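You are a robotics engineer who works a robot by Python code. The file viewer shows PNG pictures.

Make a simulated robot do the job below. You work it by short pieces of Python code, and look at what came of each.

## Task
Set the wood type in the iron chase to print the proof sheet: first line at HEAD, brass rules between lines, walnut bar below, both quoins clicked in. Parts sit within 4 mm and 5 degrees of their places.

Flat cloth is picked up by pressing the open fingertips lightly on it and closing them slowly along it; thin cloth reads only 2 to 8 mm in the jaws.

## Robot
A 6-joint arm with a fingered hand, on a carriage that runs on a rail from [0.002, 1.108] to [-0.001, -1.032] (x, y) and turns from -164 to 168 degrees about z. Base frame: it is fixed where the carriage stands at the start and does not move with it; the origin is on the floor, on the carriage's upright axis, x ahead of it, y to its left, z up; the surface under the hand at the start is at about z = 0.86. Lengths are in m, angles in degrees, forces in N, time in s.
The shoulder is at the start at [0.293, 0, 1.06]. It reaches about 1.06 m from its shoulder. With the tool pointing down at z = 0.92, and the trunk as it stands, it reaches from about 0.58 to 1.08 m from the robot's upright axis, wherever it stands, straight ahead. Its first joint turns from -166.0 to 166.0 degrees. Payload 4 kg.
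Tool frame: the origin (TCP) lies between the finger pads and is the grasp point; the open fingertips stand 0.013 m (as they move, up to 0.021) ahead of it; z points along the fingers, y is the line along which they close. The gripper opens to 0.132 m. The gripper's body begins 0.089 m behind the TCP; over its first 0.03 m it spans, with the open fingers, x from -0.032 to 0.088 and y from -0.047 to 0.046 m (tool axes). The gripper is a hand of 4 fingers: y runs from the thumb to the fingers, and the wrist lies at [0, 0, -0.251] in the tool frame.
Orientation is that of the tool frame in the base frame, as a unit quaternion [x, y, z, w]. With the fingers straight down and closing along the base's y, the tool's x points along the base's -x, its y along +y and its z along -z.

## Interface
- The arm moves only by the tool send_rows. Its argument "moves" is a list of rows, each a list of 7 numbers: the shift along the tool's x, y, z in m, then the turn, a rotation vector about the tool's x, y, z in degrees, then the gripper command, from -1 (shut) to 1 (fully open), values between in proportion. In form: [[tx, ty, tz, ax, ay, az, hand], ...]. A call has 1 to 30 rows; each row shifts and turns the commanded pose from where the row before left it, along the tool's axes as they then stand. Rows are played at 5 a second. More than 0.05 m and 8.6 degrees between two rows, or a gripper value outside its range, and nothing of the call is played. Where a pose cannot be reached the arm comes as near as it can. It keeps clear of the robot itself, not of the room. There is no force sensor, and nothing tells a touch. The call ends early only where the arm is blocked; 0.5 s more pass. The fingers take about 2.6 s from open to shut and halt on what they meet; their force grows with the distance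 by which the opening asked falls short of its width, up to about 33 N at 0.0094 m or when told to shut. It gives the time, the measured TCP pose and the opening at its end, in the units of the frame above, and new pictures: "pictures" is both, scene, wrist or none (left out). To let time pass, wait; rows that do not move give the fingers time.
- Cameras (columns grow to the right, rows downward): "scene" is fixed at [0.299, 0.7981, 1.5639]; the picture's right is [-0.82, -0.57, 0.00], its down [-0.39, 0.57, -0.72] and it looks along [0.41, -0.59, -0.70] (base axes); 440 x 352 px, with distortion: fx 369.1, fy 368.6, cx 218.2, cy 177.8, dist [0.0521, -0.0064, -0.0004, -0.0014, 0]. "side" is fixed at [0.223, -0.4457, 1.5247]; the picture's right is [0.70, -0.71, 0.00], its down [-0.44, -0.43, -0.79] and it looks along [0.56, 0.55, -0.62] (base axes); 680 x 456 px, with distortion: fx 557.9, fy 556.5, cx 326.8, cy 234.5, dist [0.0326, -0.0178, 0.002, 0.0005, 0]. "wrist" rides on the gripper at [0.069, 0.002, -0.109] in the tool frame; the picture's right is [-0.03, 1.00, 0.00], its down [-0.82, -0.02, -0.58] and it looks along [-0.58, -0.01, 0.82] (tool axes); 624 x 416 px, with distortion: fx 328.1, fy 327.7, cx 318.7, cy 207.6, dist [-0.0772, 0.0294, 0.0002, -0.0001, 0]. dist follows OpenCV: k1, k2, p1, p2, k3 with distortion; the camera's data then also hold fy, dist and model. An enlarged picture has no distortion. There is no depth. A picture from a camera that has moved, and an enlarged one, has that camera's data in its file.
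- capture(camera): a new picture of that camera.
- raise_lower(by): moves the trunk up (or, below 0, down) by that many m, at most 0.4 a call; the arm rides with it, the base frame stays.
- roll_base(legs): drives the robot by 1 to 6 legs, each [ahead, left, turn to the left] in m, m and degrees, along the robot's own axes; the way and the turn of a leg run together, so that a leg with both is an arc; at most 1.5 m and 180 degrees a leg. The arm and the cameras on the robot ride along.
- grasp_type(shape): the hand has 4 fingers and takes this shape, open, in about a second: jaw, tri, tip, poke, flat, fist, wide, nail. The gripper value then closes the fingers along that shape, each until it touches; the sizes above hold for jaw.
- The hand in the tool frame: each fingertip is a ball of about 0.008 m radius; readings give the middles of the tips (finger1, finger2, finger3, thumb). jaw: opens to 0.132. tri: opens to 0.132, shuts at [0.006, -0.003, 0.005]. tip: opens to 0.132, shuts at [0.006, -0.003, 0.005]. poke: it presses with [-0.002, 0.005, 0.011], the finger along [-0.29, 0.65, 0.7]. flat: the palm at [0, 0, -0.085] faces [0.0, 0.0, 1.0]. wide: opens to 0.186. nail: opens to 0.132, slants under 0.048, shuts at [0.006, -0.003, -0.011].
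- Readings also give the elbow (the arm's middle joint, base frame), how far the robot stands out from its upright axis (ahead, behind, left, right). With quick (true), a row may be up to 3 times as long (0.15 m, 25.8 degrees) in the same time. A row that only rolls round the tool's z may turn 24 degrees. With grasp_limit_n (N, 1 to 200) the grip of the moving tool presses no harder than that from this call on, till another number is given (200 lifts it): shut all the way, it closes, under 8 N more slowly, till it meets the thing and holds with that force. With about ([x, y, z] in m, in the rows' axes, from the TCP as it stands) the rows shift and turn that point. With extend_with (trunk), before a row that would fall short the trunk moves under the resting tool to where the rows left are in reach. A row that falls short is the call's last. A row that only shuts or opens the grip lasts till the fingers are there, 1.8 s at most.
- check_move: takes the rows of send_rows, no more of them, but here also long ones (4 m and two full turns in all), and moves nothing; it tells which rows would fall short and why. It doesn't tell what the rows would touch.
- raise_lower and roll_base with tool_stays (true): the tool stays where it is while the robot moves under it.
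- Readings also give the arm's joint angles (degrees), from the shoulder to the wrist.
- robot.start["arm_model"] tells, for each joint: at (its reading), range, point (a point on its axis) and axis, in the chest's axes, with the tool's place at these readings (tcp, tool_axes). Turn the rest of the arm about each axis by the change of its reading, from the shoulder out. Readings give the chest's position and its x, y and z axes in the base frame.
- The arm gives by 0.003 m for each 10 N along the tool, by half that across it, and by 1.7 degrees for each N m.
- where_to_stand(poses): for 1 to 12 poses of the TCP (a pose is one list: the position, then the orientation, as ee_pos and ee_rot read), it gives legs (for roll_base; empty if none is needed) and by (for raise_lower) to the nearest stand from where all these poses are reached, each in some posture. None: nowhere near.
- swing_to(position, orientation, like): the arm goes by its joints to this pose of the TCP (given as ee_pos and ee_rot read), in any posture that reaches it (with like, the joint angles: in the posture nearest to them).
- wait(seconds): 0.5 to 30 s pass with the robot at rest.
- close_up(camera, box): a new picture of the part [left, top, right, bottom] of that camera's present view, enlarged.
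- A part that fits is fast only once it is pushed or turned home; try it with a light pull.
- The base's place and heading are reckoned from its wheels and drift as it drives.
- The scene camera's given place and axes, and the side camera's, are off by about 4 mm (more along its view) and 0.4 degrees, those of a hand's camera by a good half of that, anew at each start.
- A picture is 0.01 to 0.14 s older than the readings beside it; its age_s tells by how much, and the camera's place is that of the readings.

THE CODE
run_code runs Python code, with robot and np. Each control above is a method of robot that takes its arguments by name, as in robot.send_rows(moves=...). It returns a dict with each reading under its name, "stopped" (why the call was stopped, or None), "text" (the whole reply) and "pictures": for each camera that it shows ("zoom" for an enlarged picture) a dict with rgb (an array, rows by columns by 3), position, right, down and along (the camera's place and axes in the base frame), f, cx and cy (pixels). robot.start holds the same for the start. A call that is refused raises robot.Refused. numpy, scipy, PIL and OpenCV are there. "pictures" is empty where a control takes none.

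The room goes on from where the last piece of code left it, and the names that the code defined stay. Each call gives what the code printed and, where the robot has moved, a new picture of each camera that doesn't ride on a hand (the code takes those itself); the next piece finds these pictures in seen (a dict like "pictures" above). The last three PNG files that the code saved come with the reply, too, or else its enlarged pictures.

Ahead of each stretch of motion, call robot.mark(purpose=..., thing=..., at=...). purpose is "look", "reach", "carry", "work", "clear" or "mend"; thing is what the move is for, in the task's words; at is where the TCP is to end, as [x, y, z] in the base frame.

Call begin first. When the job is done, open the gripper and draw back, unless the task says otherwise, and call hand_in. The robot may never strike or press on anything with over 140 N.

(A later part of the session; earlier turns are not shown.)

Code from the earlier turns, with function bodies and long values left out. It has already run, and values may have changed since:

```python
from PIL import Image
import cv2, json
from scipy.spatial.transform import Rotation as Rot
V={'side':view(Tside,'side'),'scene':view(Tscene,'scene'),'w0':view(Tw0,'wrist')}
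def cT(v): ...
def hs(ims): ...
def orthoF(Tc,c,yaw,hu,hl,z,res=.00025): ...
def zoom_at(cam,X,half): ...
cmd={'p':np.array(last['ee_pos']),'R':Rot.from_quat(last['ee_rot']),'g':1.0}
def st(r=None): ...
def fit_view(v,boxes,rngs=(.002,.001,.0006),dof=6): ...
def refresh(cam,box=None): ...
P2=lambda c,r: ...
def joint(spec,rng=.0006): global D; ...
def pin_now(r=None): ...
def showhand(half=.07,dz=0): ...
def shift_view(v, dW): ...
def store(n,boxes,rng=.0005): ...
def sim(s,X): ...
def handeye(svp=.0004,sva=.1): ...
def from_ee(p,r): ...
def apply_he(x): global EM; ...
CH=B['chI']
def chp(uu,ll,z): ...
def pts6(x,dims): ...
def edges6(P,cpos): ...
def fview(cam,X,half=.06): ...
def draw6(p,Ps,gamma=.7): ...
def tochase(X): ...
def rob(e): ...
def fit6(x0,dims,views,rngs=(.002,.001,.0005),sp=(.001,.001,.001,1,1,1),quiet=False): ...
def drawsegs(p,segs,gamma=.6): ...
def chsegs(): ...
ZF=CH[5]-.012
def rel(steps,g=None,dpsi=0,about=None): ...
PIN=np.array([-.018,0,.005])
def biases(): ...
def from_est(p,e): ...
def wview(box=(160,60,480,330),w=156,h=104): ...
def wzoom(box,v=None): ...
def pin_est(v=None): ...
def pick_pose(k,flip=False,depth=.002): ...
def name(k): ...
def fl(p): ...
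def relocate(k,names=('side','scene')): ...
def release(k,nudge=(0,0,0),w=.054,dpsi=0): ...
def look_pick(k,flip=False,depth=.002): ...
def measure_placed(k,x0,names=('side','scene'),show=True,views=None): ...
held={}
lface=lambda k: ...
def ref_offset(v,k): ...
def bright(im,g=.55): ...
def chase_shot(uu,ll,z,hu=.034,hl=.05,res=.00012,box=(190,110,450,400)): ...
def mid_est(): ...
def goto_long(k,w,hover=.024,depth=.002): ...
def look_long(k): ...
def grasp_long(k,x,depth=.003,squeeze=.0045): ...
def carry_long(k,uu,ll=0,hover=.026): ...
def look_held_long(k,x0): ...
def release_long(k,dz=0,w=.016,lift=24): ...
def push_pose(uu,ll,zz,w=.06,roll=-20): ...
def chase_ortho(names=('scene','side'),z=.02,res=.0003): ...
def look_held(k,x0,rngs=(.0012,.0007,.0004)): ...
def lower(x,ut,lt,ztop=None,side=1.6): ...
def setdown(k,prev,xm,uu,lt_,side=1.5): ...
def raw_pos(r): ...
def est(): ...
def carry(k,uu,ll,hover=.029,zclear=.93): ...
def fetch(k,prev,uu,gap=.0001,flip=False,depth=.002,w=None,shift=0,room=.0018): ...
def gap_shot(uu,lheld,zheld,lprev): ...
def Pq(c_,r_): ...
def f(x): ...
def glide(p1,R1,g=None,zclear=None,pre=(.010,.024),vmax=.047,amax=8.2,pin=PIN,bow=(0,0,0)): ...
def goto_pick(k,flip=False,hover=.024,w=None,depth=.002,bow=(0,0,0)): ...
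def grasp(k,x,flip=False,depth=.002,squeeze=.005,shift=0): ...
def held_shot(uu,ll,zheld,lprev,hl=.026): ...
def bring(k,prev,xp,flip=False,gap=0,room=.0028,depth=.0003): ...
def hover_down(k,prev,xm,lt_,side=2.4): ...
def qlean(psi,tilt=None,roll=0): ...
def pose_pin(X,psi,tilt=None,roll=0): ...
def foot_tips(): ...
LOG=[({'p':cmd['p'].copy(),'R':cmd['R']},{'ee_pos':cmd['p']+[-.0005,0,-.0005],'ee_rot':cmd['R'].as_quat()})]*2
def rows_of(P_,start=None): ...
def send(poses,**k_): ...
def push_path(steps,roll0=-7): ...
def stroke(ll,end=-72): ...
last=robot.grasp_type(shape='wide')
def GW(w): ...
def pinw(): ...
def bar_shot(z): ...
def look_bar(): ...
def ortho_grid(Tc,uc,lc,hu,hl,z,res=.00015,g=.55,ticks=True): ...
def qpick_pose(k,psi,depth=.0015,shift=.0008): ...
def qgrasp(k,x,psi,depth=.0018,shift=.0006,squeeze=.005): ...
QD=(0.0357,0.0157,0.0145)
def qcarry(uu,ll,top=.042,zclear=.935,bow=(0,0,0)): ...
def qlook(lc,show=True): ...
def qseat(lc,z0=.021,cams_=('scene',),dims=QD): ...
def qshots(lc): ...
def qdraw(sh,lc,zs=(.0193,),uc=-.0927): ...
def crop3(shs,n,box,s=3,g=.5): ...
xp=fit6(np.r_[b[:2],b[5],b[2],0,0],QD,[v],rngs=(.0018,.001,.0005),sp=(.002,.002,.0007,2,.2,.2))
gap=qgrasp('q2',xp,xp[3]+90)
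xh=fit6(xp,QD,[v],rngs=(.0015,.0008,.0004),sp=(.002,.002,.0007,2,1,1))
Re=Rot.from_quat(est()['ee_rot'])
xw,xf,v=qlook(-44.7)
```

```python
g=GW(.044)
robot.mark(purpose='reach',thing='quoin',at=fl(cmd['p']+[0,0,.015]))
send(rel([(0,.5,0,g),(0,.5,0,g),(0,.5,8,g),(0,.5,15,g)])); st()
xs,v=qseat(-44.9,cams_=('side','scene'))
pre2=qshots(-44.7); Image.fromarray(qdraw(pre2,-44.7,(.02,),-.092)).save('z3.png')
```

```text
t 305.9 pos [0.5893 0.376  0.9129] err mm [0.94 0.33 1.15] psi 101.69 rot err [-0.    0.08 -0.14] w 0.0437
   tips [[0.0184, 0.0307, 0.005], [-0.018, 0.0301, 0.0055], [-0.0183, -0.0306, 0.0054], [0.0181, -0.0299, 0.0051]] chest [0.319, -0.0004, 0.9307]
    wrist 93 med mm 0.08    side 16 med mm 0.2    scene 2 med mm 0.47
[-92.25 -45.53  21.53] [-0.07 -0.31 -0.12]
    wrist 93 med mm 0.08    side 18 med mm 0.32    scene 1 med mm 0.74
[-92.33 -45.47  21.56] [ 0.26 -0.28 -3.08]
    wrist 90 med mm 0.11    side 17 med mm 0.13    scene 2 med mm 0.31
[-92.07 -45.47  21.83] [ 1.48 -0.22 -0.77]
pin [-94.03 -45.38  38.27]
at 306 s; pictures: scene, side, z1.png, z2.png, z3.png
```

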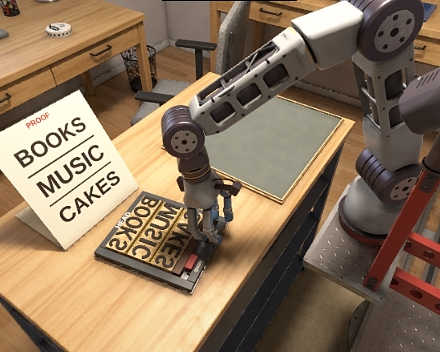

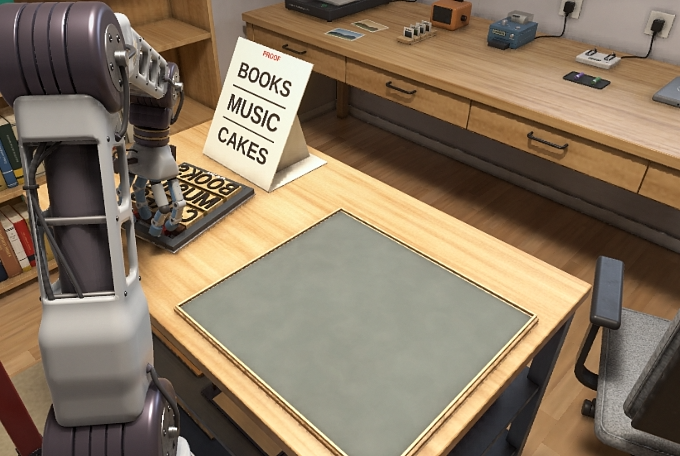

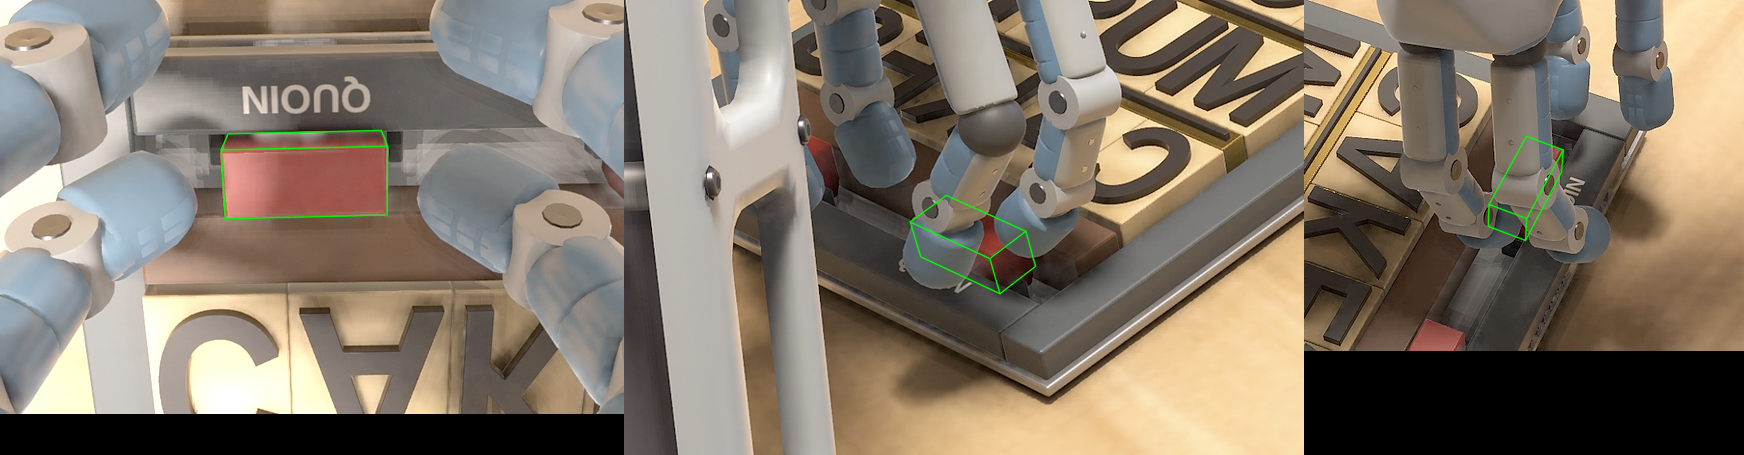

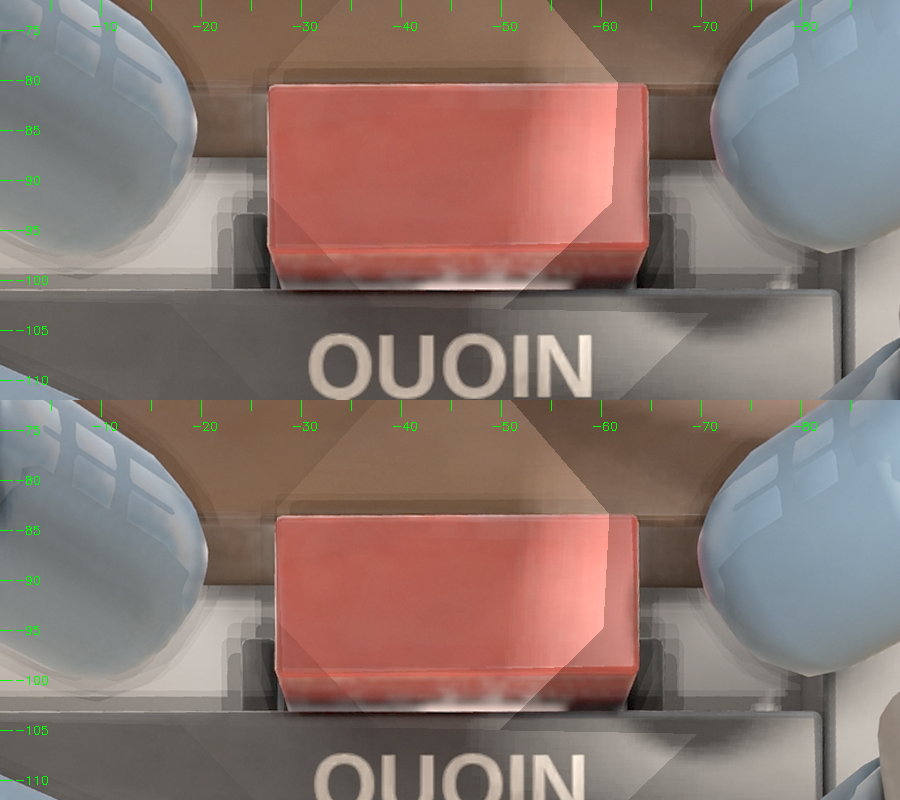

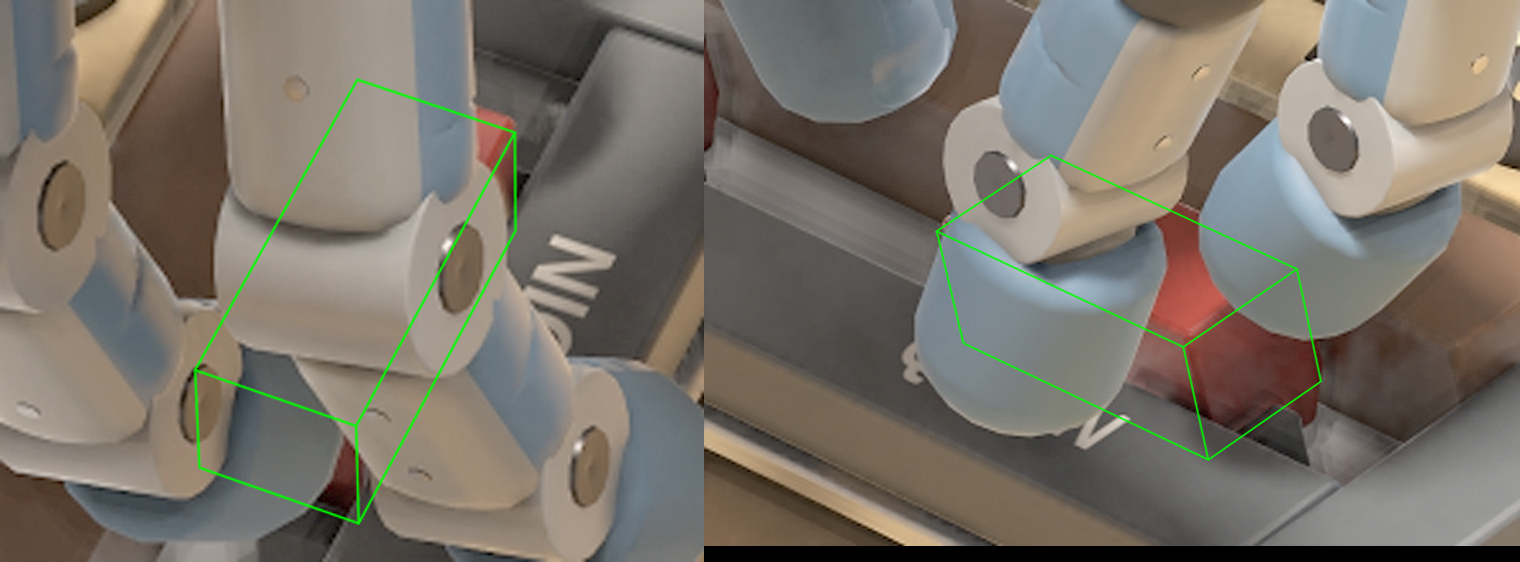

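```python
g=GW(.001)
robot.mark(purpose='work',thing='quoin',at=fl(cmd['p']+[0,0,-.009]))
send(rel([(0,0,0,g),(1,0,-3.5,g),(1,0,-7,g),(1,0,-11,g),(1,0,-14.5,g),(1,0,-18,g)])); st()
print('pin',np.round(tochase(raw_pos(last)+Rot.from_quat(last['ee_rot']).apply(PIN))*1e3,2)); LOG.pop()
sh=qshots(-44.7); sh2p=sh
Image.fromarray(qdraw(sh,-44.7,(.02,),-.092)).save('z1.png'); Image.fromarray(crop3([pre2,sh],'side',(360,200,540,410),2.8)).save('z2.png')
```

```text
t 308.9 pos [0.5902 0.3774 0.9049] err mm [ 0.86  1.54 11.15] psi 101.65 rot err [-0.26 -0.76 -0.16] w 0.0001
   tips [[0.0184, 0.0069, 0.0048], [-0.0186, 0.0033, 0.004], [-0.0185, -0.0039, 0.0045], [0.0184, -0.0026, 0.0039]] chest [0.3171, -0.0012, 0.9303]
pin [-93.71 -44.32  29.82]
at 309 s; pictures: scene, side, z1.png, z2.png
```

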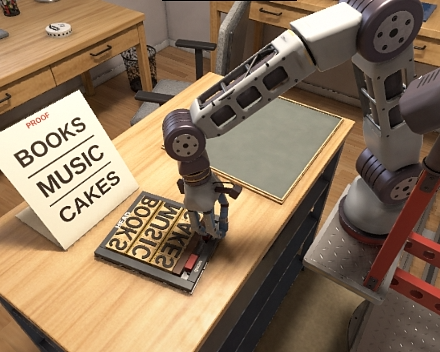

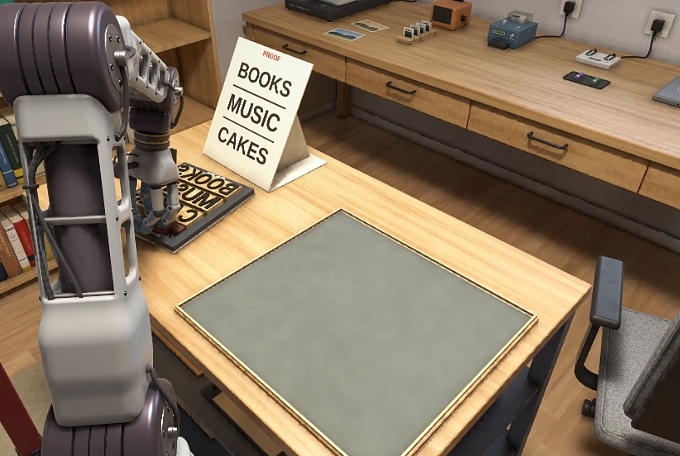

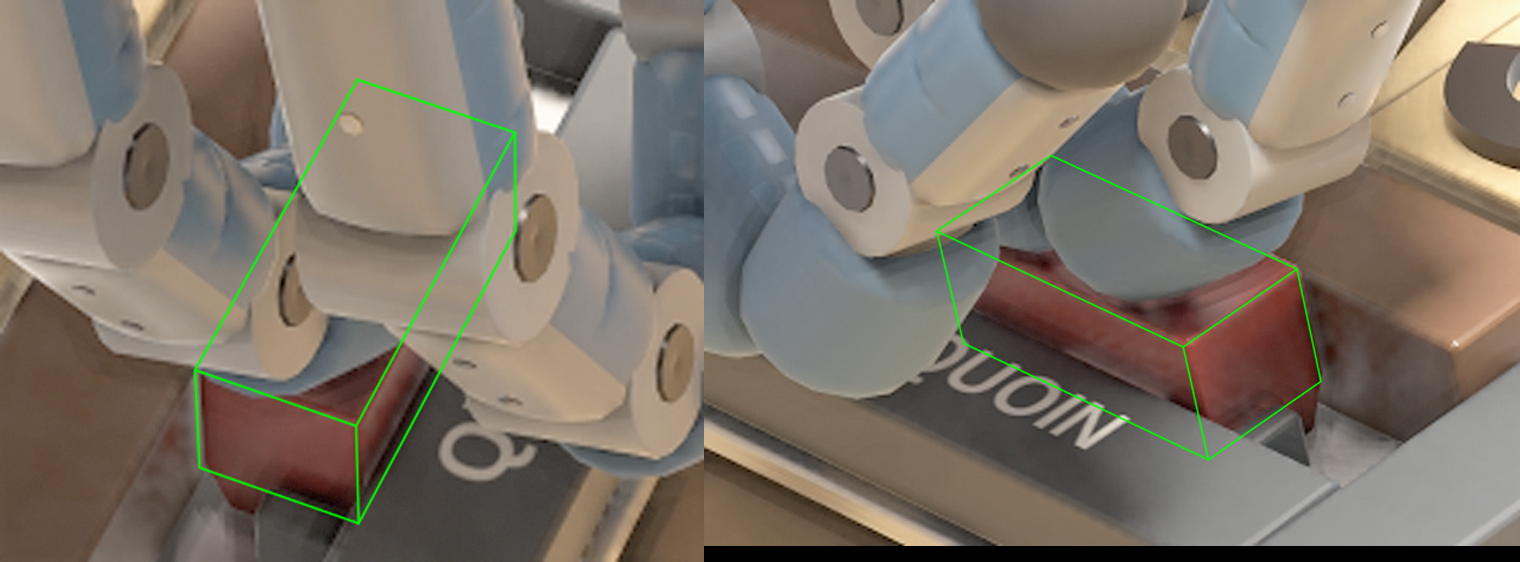

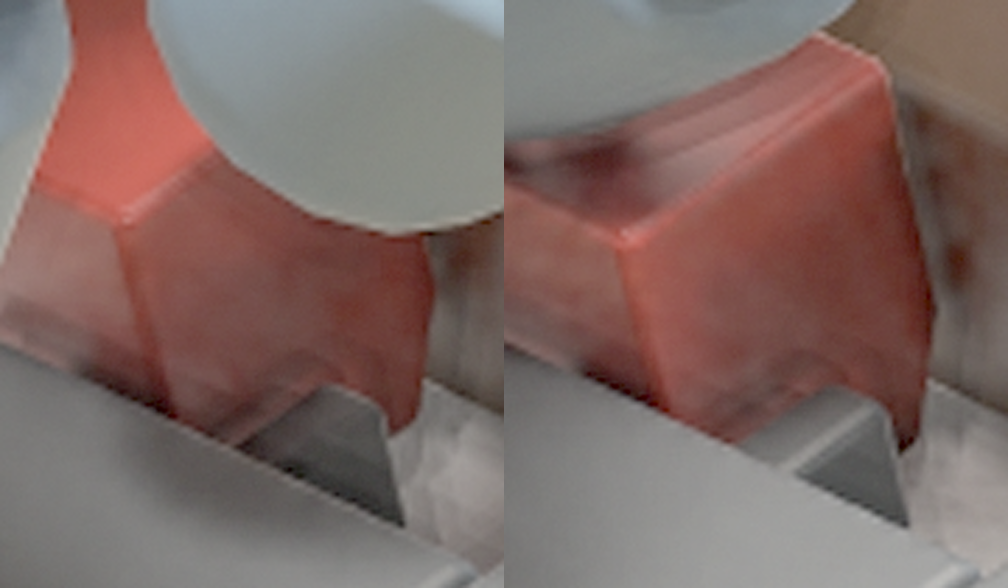

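```python
g0=cmd['g']; g=GW(.043)
robot.mark(purpose='reach',thing='quoin',at=fl(cmd['p']+[0,0,.001]))
send(rel([(0,0,8,g0),(-.3,0,14,g0),(-.6,.2,15,g),(-.6,.2,15,g),(-.6,.2,15,g),(-.6,.2,15,g),(-.6,.2,12,g),(-.6,.2,5,g),(-.6,.2,1,g)])); st()
print('pin',np.round(tochase(pin_est())*1e3,2))
w0=wzoom((200,130,440,310)); g=GW(.0307)
robot.mark(purpose='work',thing='quoin',at=fl(cmd['p']+[0,0,.005]))
send(rel([(0,0,0,g),(0,0,0,g)]),grasp_limit_n=4); st(); t=np.array(last['fingertips']); print('gap',(t[1,1]-t[2,1]-.016)*1e3)
wA=wzoom((200,130,440,310))
send(rel([(0,0,2.5),(0,0,5)])); st(); t=np.array(last['fingertips']); print('gap',(t[1,1]-t[2,1]-.016)*1e3)
print('pin',np.round(tochase(pin_est())*1e3,2))
sh=qshots(-44.7)
Image.fromarray(qdraw(sh,-44.7,(.02,),-.092)).save('z1.png'); Image.fromarray(hs([bright(q['rgb'],.6) for q in (w0,wA,wzoom((200,130,440,310)))])).save('z2.png')
```

```text
t 311.1 pos [0.5907 0.3764 0.8963] err mm [1.98 0.46 1.55] psi 101.69 rot err [ 0.01 -0.04 -0.14] w 0.0411
   tips [[0.0176, 0.0295, 0.0052], [-0.0181, 0.0286, 0.0046], [-0.0177, -0.0288, 0.0062], [0.0175, -0.0285, 0.006]] chest [0.3192, 0.0001, 0.9307]
pin [-93.14 -44.86  21.11]
t 312.2 pos [0.5908 0.3763 0.8962] err mm [2.08 0.36 1.45] psi 101.69 rot err [ 0.01 -0.04 -0.14] w 0.0316
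   tips [[0.0183, 0.0224, 0.0048], [-0.0178, 0.0252, 0.0059], [-0.0177, -0.0251, 0.004], [0.0181, -0.0231, 0.0048]] chest [0.3192, 0.0001, 0.9307]
gap 34.3
t 313.0 pos [0.59   0.3754 0.9016] err mm [ 1.28 -0.54  1.85] psi 101.69 rot err [ 0.01 -0.04 -0.14] w 0.0315
   tips [[0.0183, 0.0224, 0.0048], [-0.0183, 0.0237, 0.0051], [-0.0174, -0.0247, 0.0056], [0.0181, -0.0231, 0.0048]] chest [0.3192, 0.0001, 0.9307]
gap 32.4
pin [-93.33 -45.62  26.39]
at 313 s; pictures: scene, side, z1.png, z2.png
```

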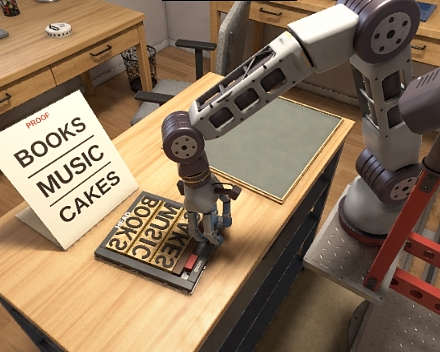

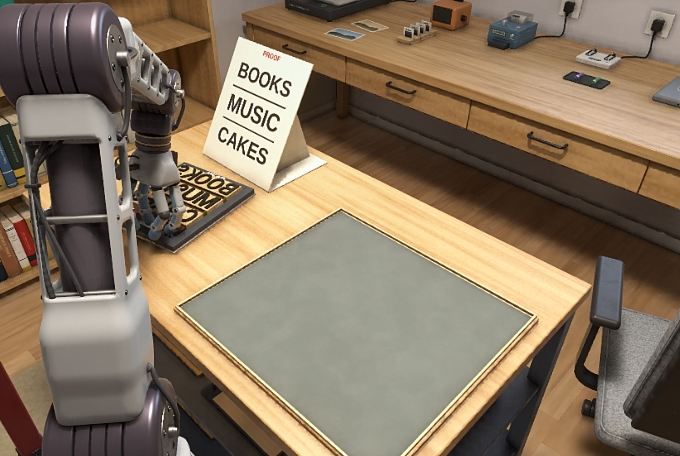

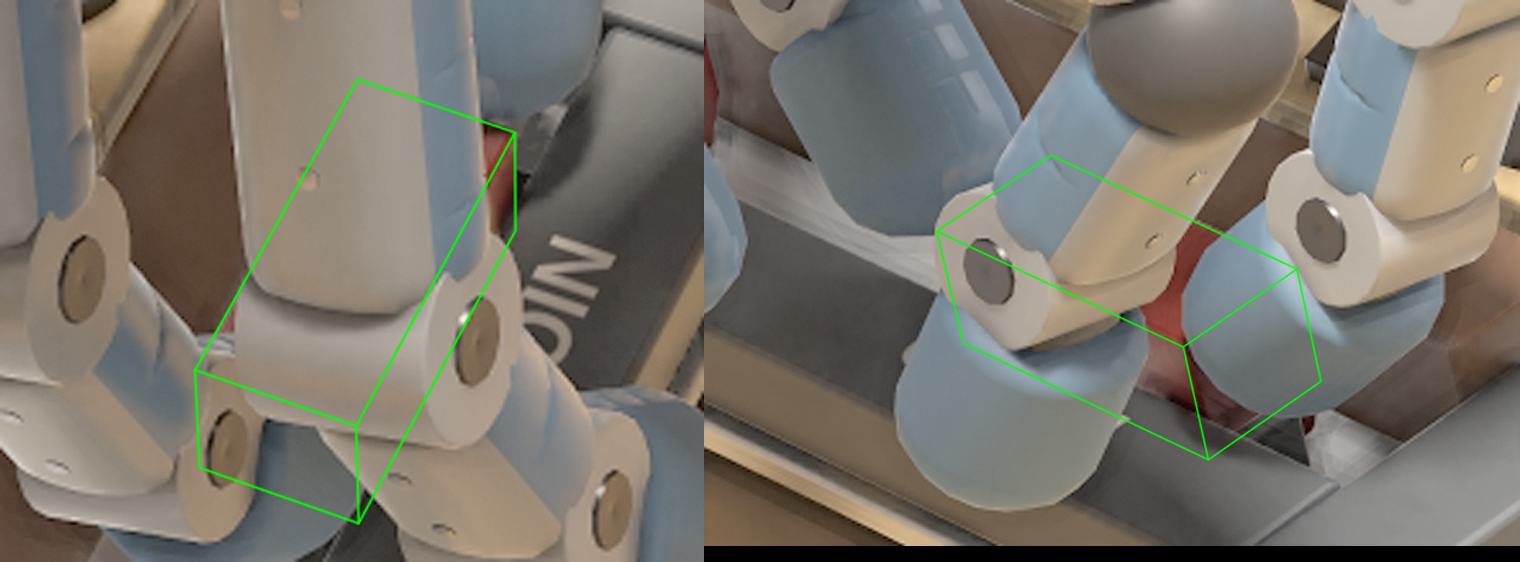

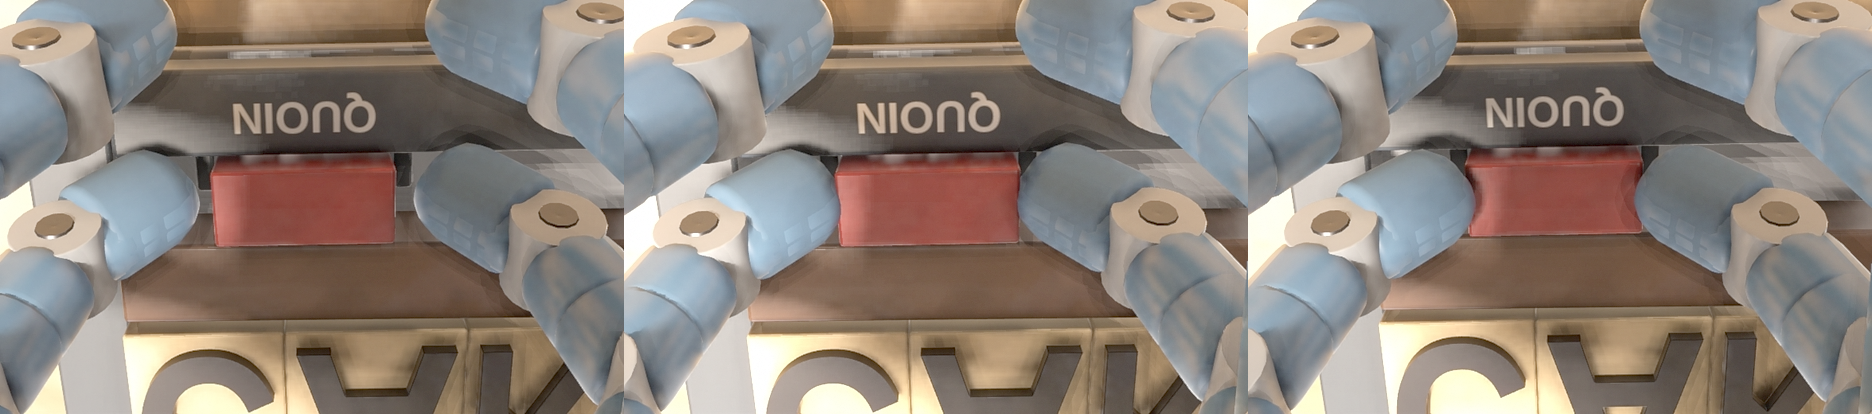

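```python
p0,R0=cmd['p'],cmd['R']
P_=[(p0+[0,0,.008],R0,GW(.046)),(p0+[0,0,.03],R0,GW(.06))]
for d in [(0.002,-.010,.068),(.007,-.038,.100),(.013,-.078,.120),(.018,-.118,.130),(.02,-.138,.132)]:
    P_.append((p0+np.array(d),R0,1.0))
print(robot.check_move(moves=rows_of(P_))['text'][:30])
robot.mark(purpose='clear',thing='quoin',at=fl(P_[-1][0]))
send(P_,grasp_limit_n=200); st()
Image.fromarray(chase_ortho(('scene','side'),z=.02,res=.0003)).save('z1.png')
Image.fromarray(np.vstack([qdraw(qshots(l),l,(.02,),-.092) for l in (44.7,-44.7)])).save('z2.png')
z=zoom_at('side',chp(.06,0,.95),.26); z2=zoom_at('scene',chp(0,0,.88),.15)
Image.fromarray(hs([z['rgb'],cv2.resize(z2['rgb'],(570,456),interpolation=cv2.INTER_CUBIC)])).save('z3.png')
```

```text
every row is in reach
fingerti
t 314.9 pos [0.6097 0.2379 1.0314] err mm [ 0.98 -0.04 -0.35] psi 101.68 rot err [-0.1  -0.05 -0.15] w 0.112
   tips [[0.0182, 0.0669, 0.0057], [-0.0183, 0.0667, 0.006], [-0.0184, -0.0668, 0.0057], [0.018, -0.0667, 0.0052]] chest [0.3192, 0.0002, 0.9307]
at 316 s; pictures: scene, side, z1.png, z2.png, z3.png
```

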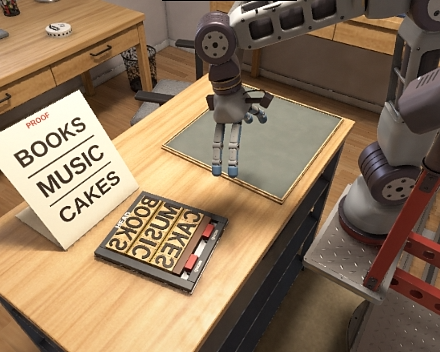

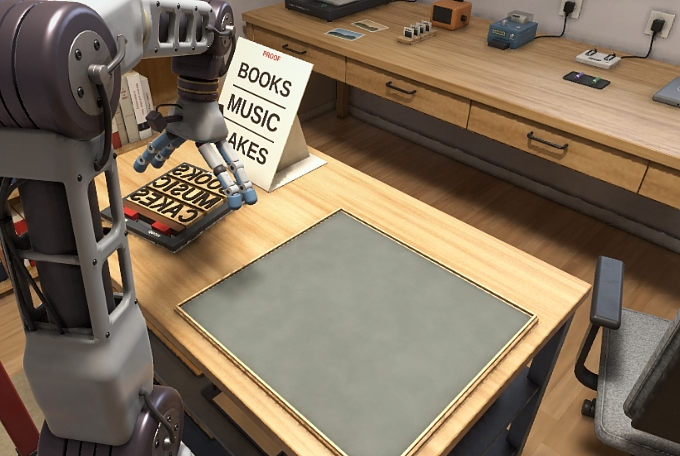

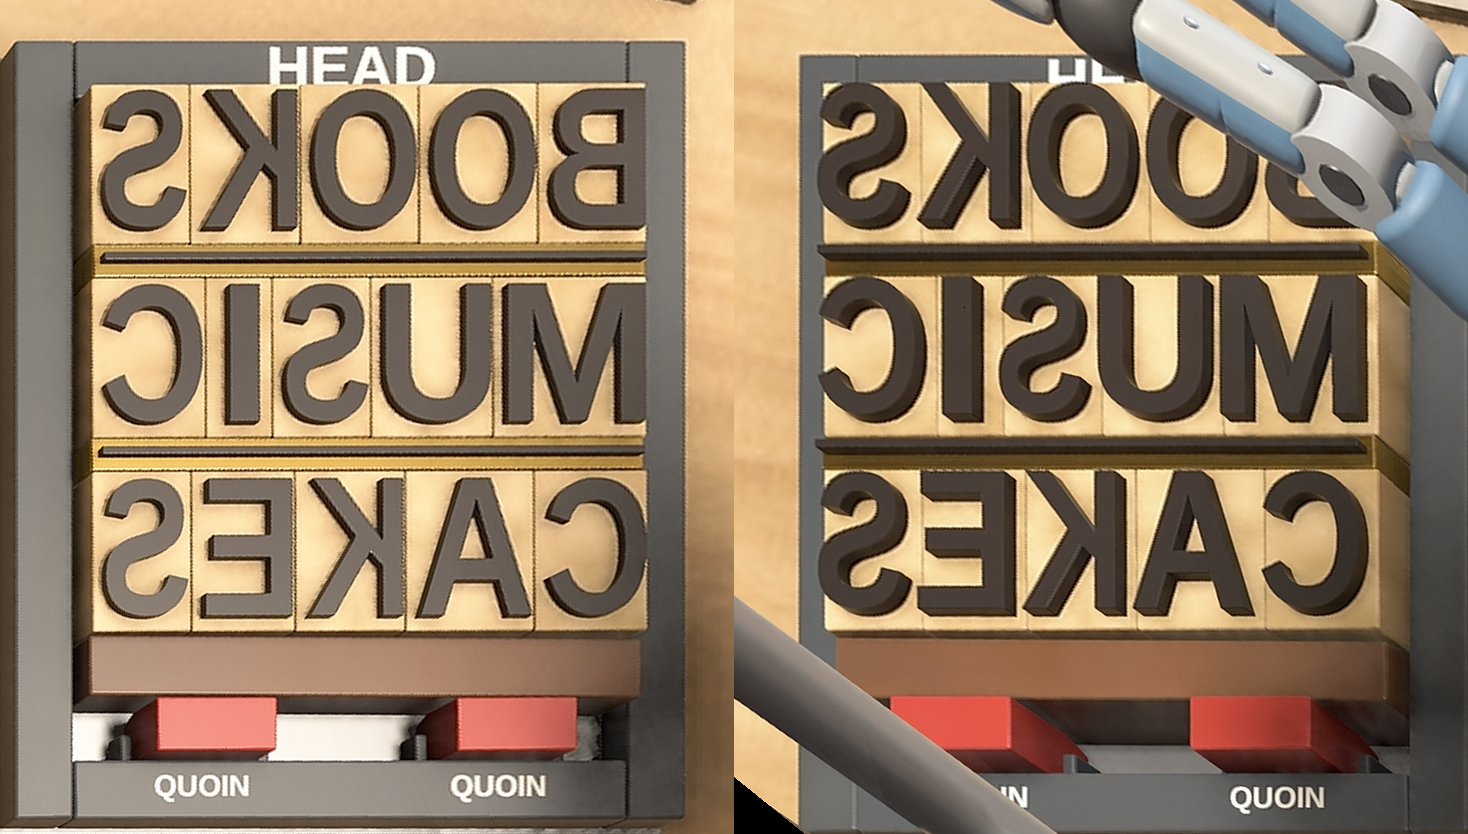

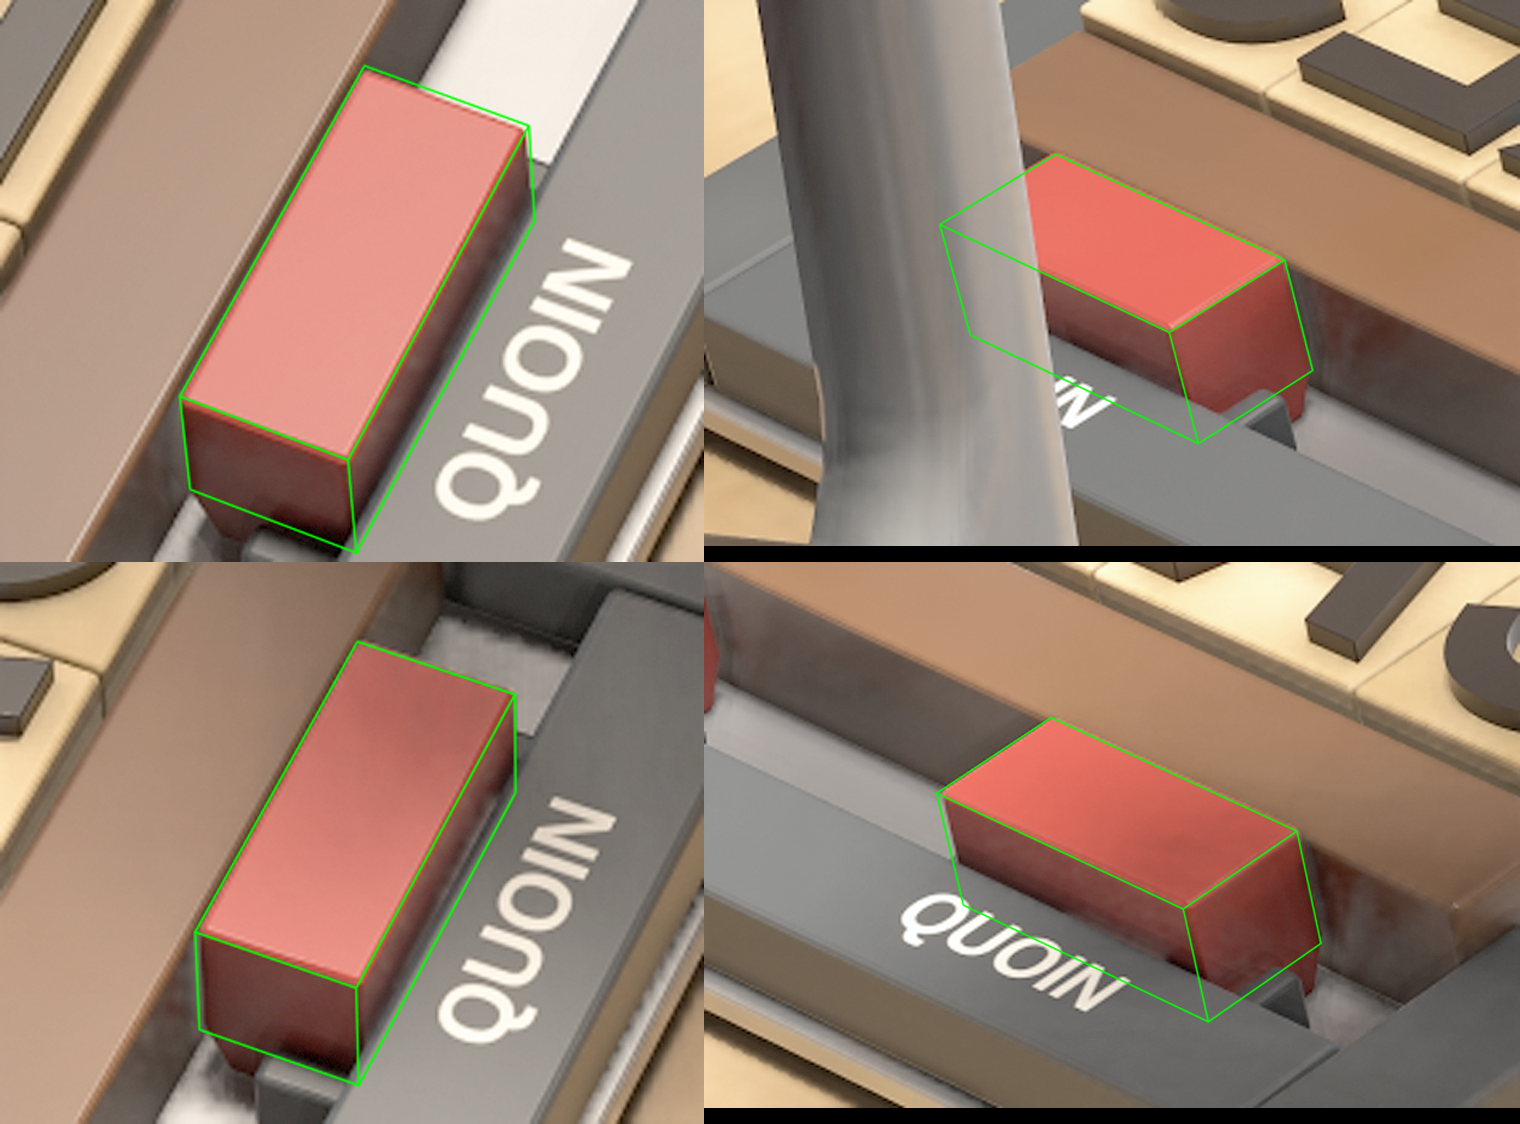

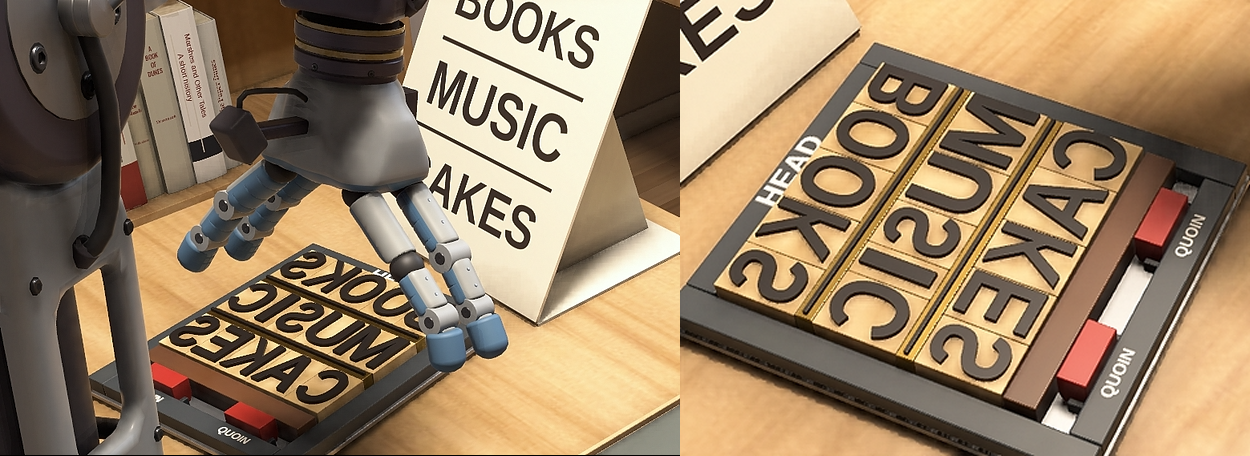

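```python
im=chase_ortho(('scene',),z=.0226,res=.00025)[:,::-1]
pr=robot.close_up(camera='scene',box=[0,90,175,230])['pictures']['zoom']['rgb']
Image.fromarray(hs([np.ascontiguousarray(im),cv2.resize(pr,None,fx=2,fy=2,interpolation=cv2.INTER_CUBIC)])).save('z1.png')
v=V['c_scene']; tl=[]
for uu,ll in [(.0755,.068),(.017,.0135),(-.0405,.068)]:
    a=bright(orthoF(cT(v),chp(uu,ll,0),CH[2],.026,.017,ZF+.0226,.00012),.8)[:,::-1]; tl+= [np.ascontiguousarray(a)]
Image.fromarray(np.vstack([hs(tl),hs([np.ascontiguousarray(a[::-1,::-1]) for a in tl])])).save('z2.png')
```

```text
at 316 s; pictures: z1.png, z2.png
```

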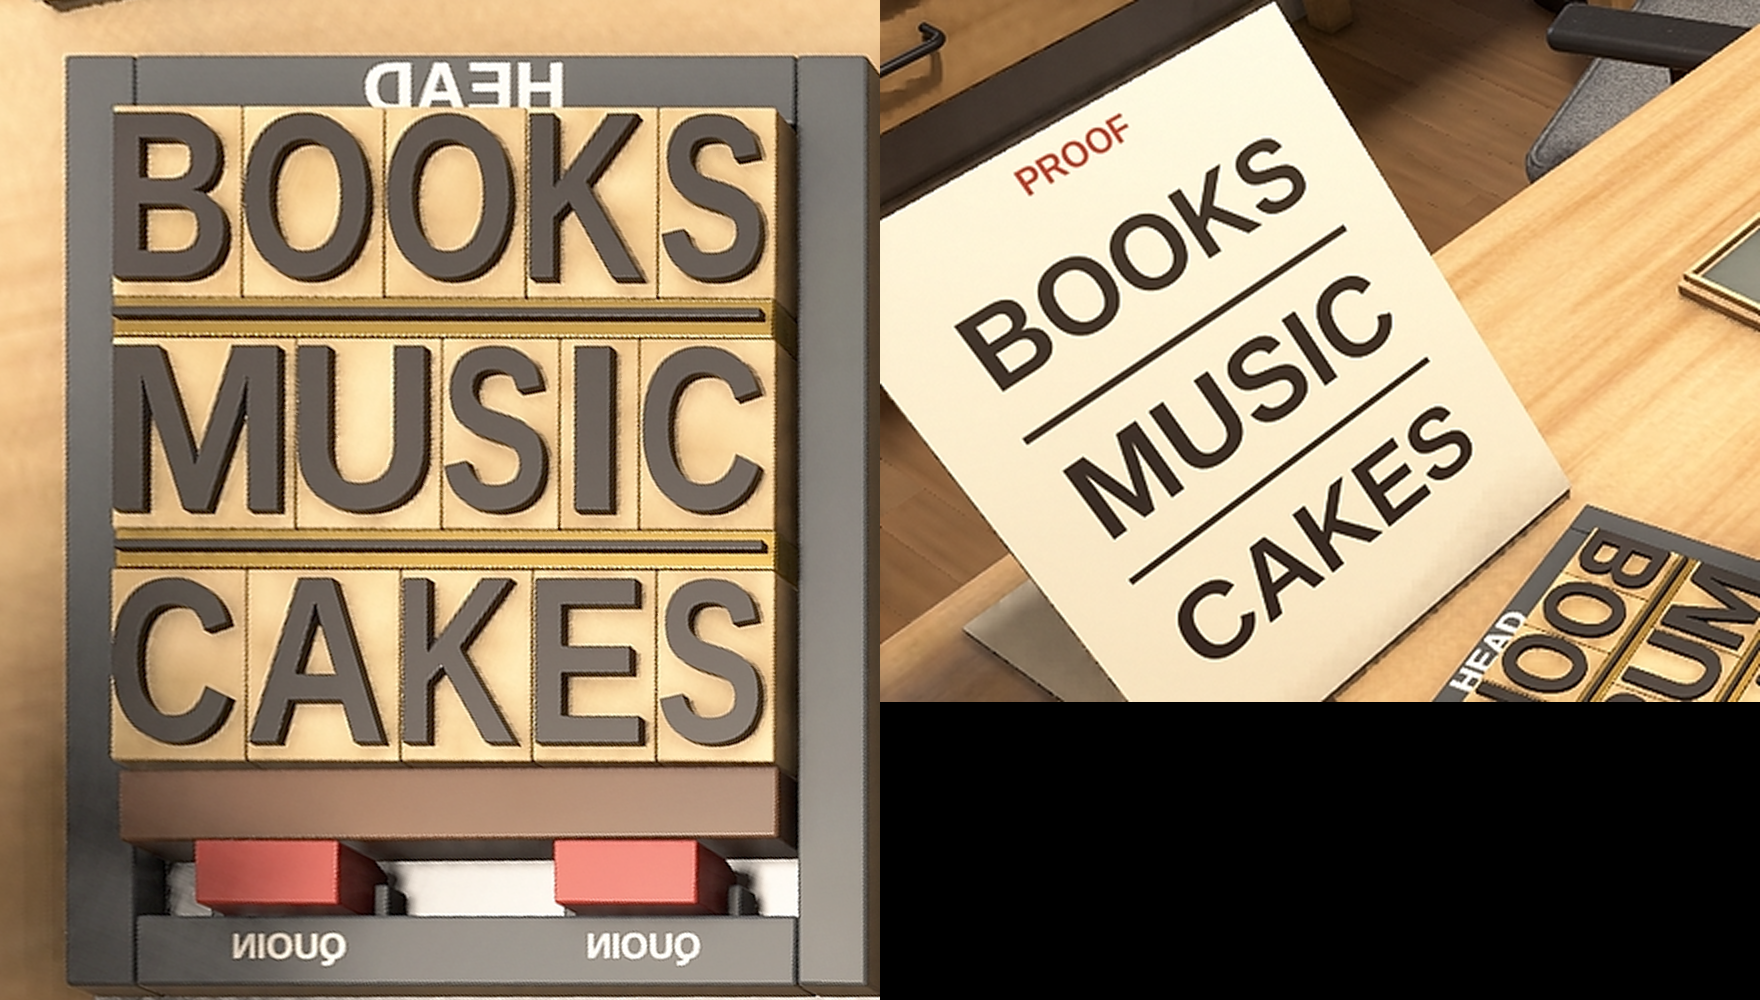

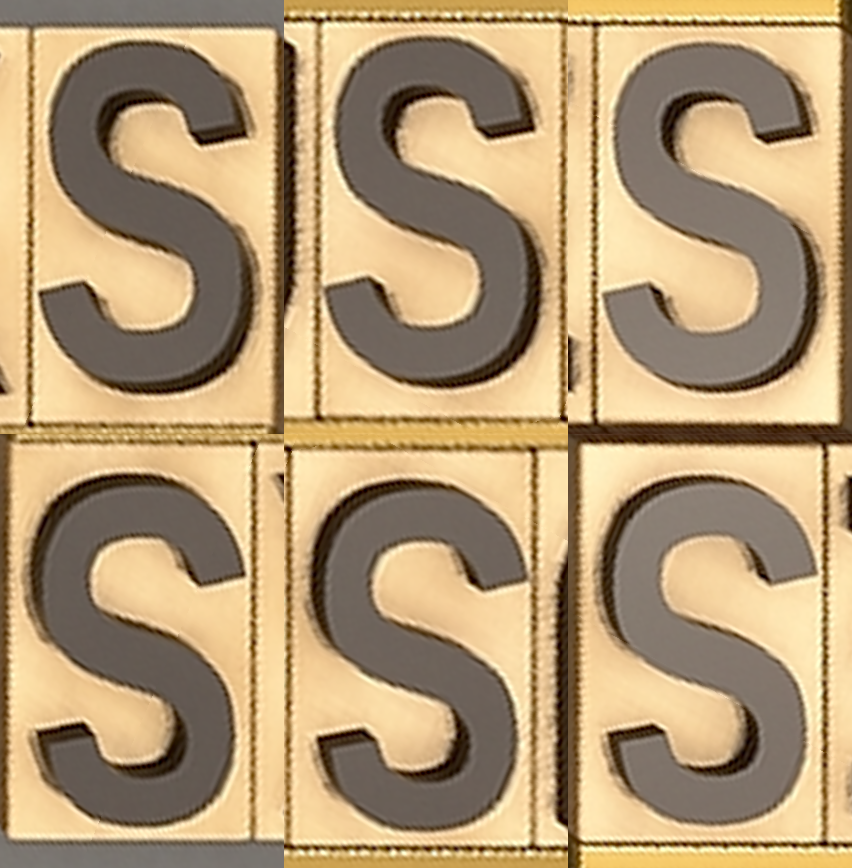

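Request:
hand_in()

```text
Handed in.
```

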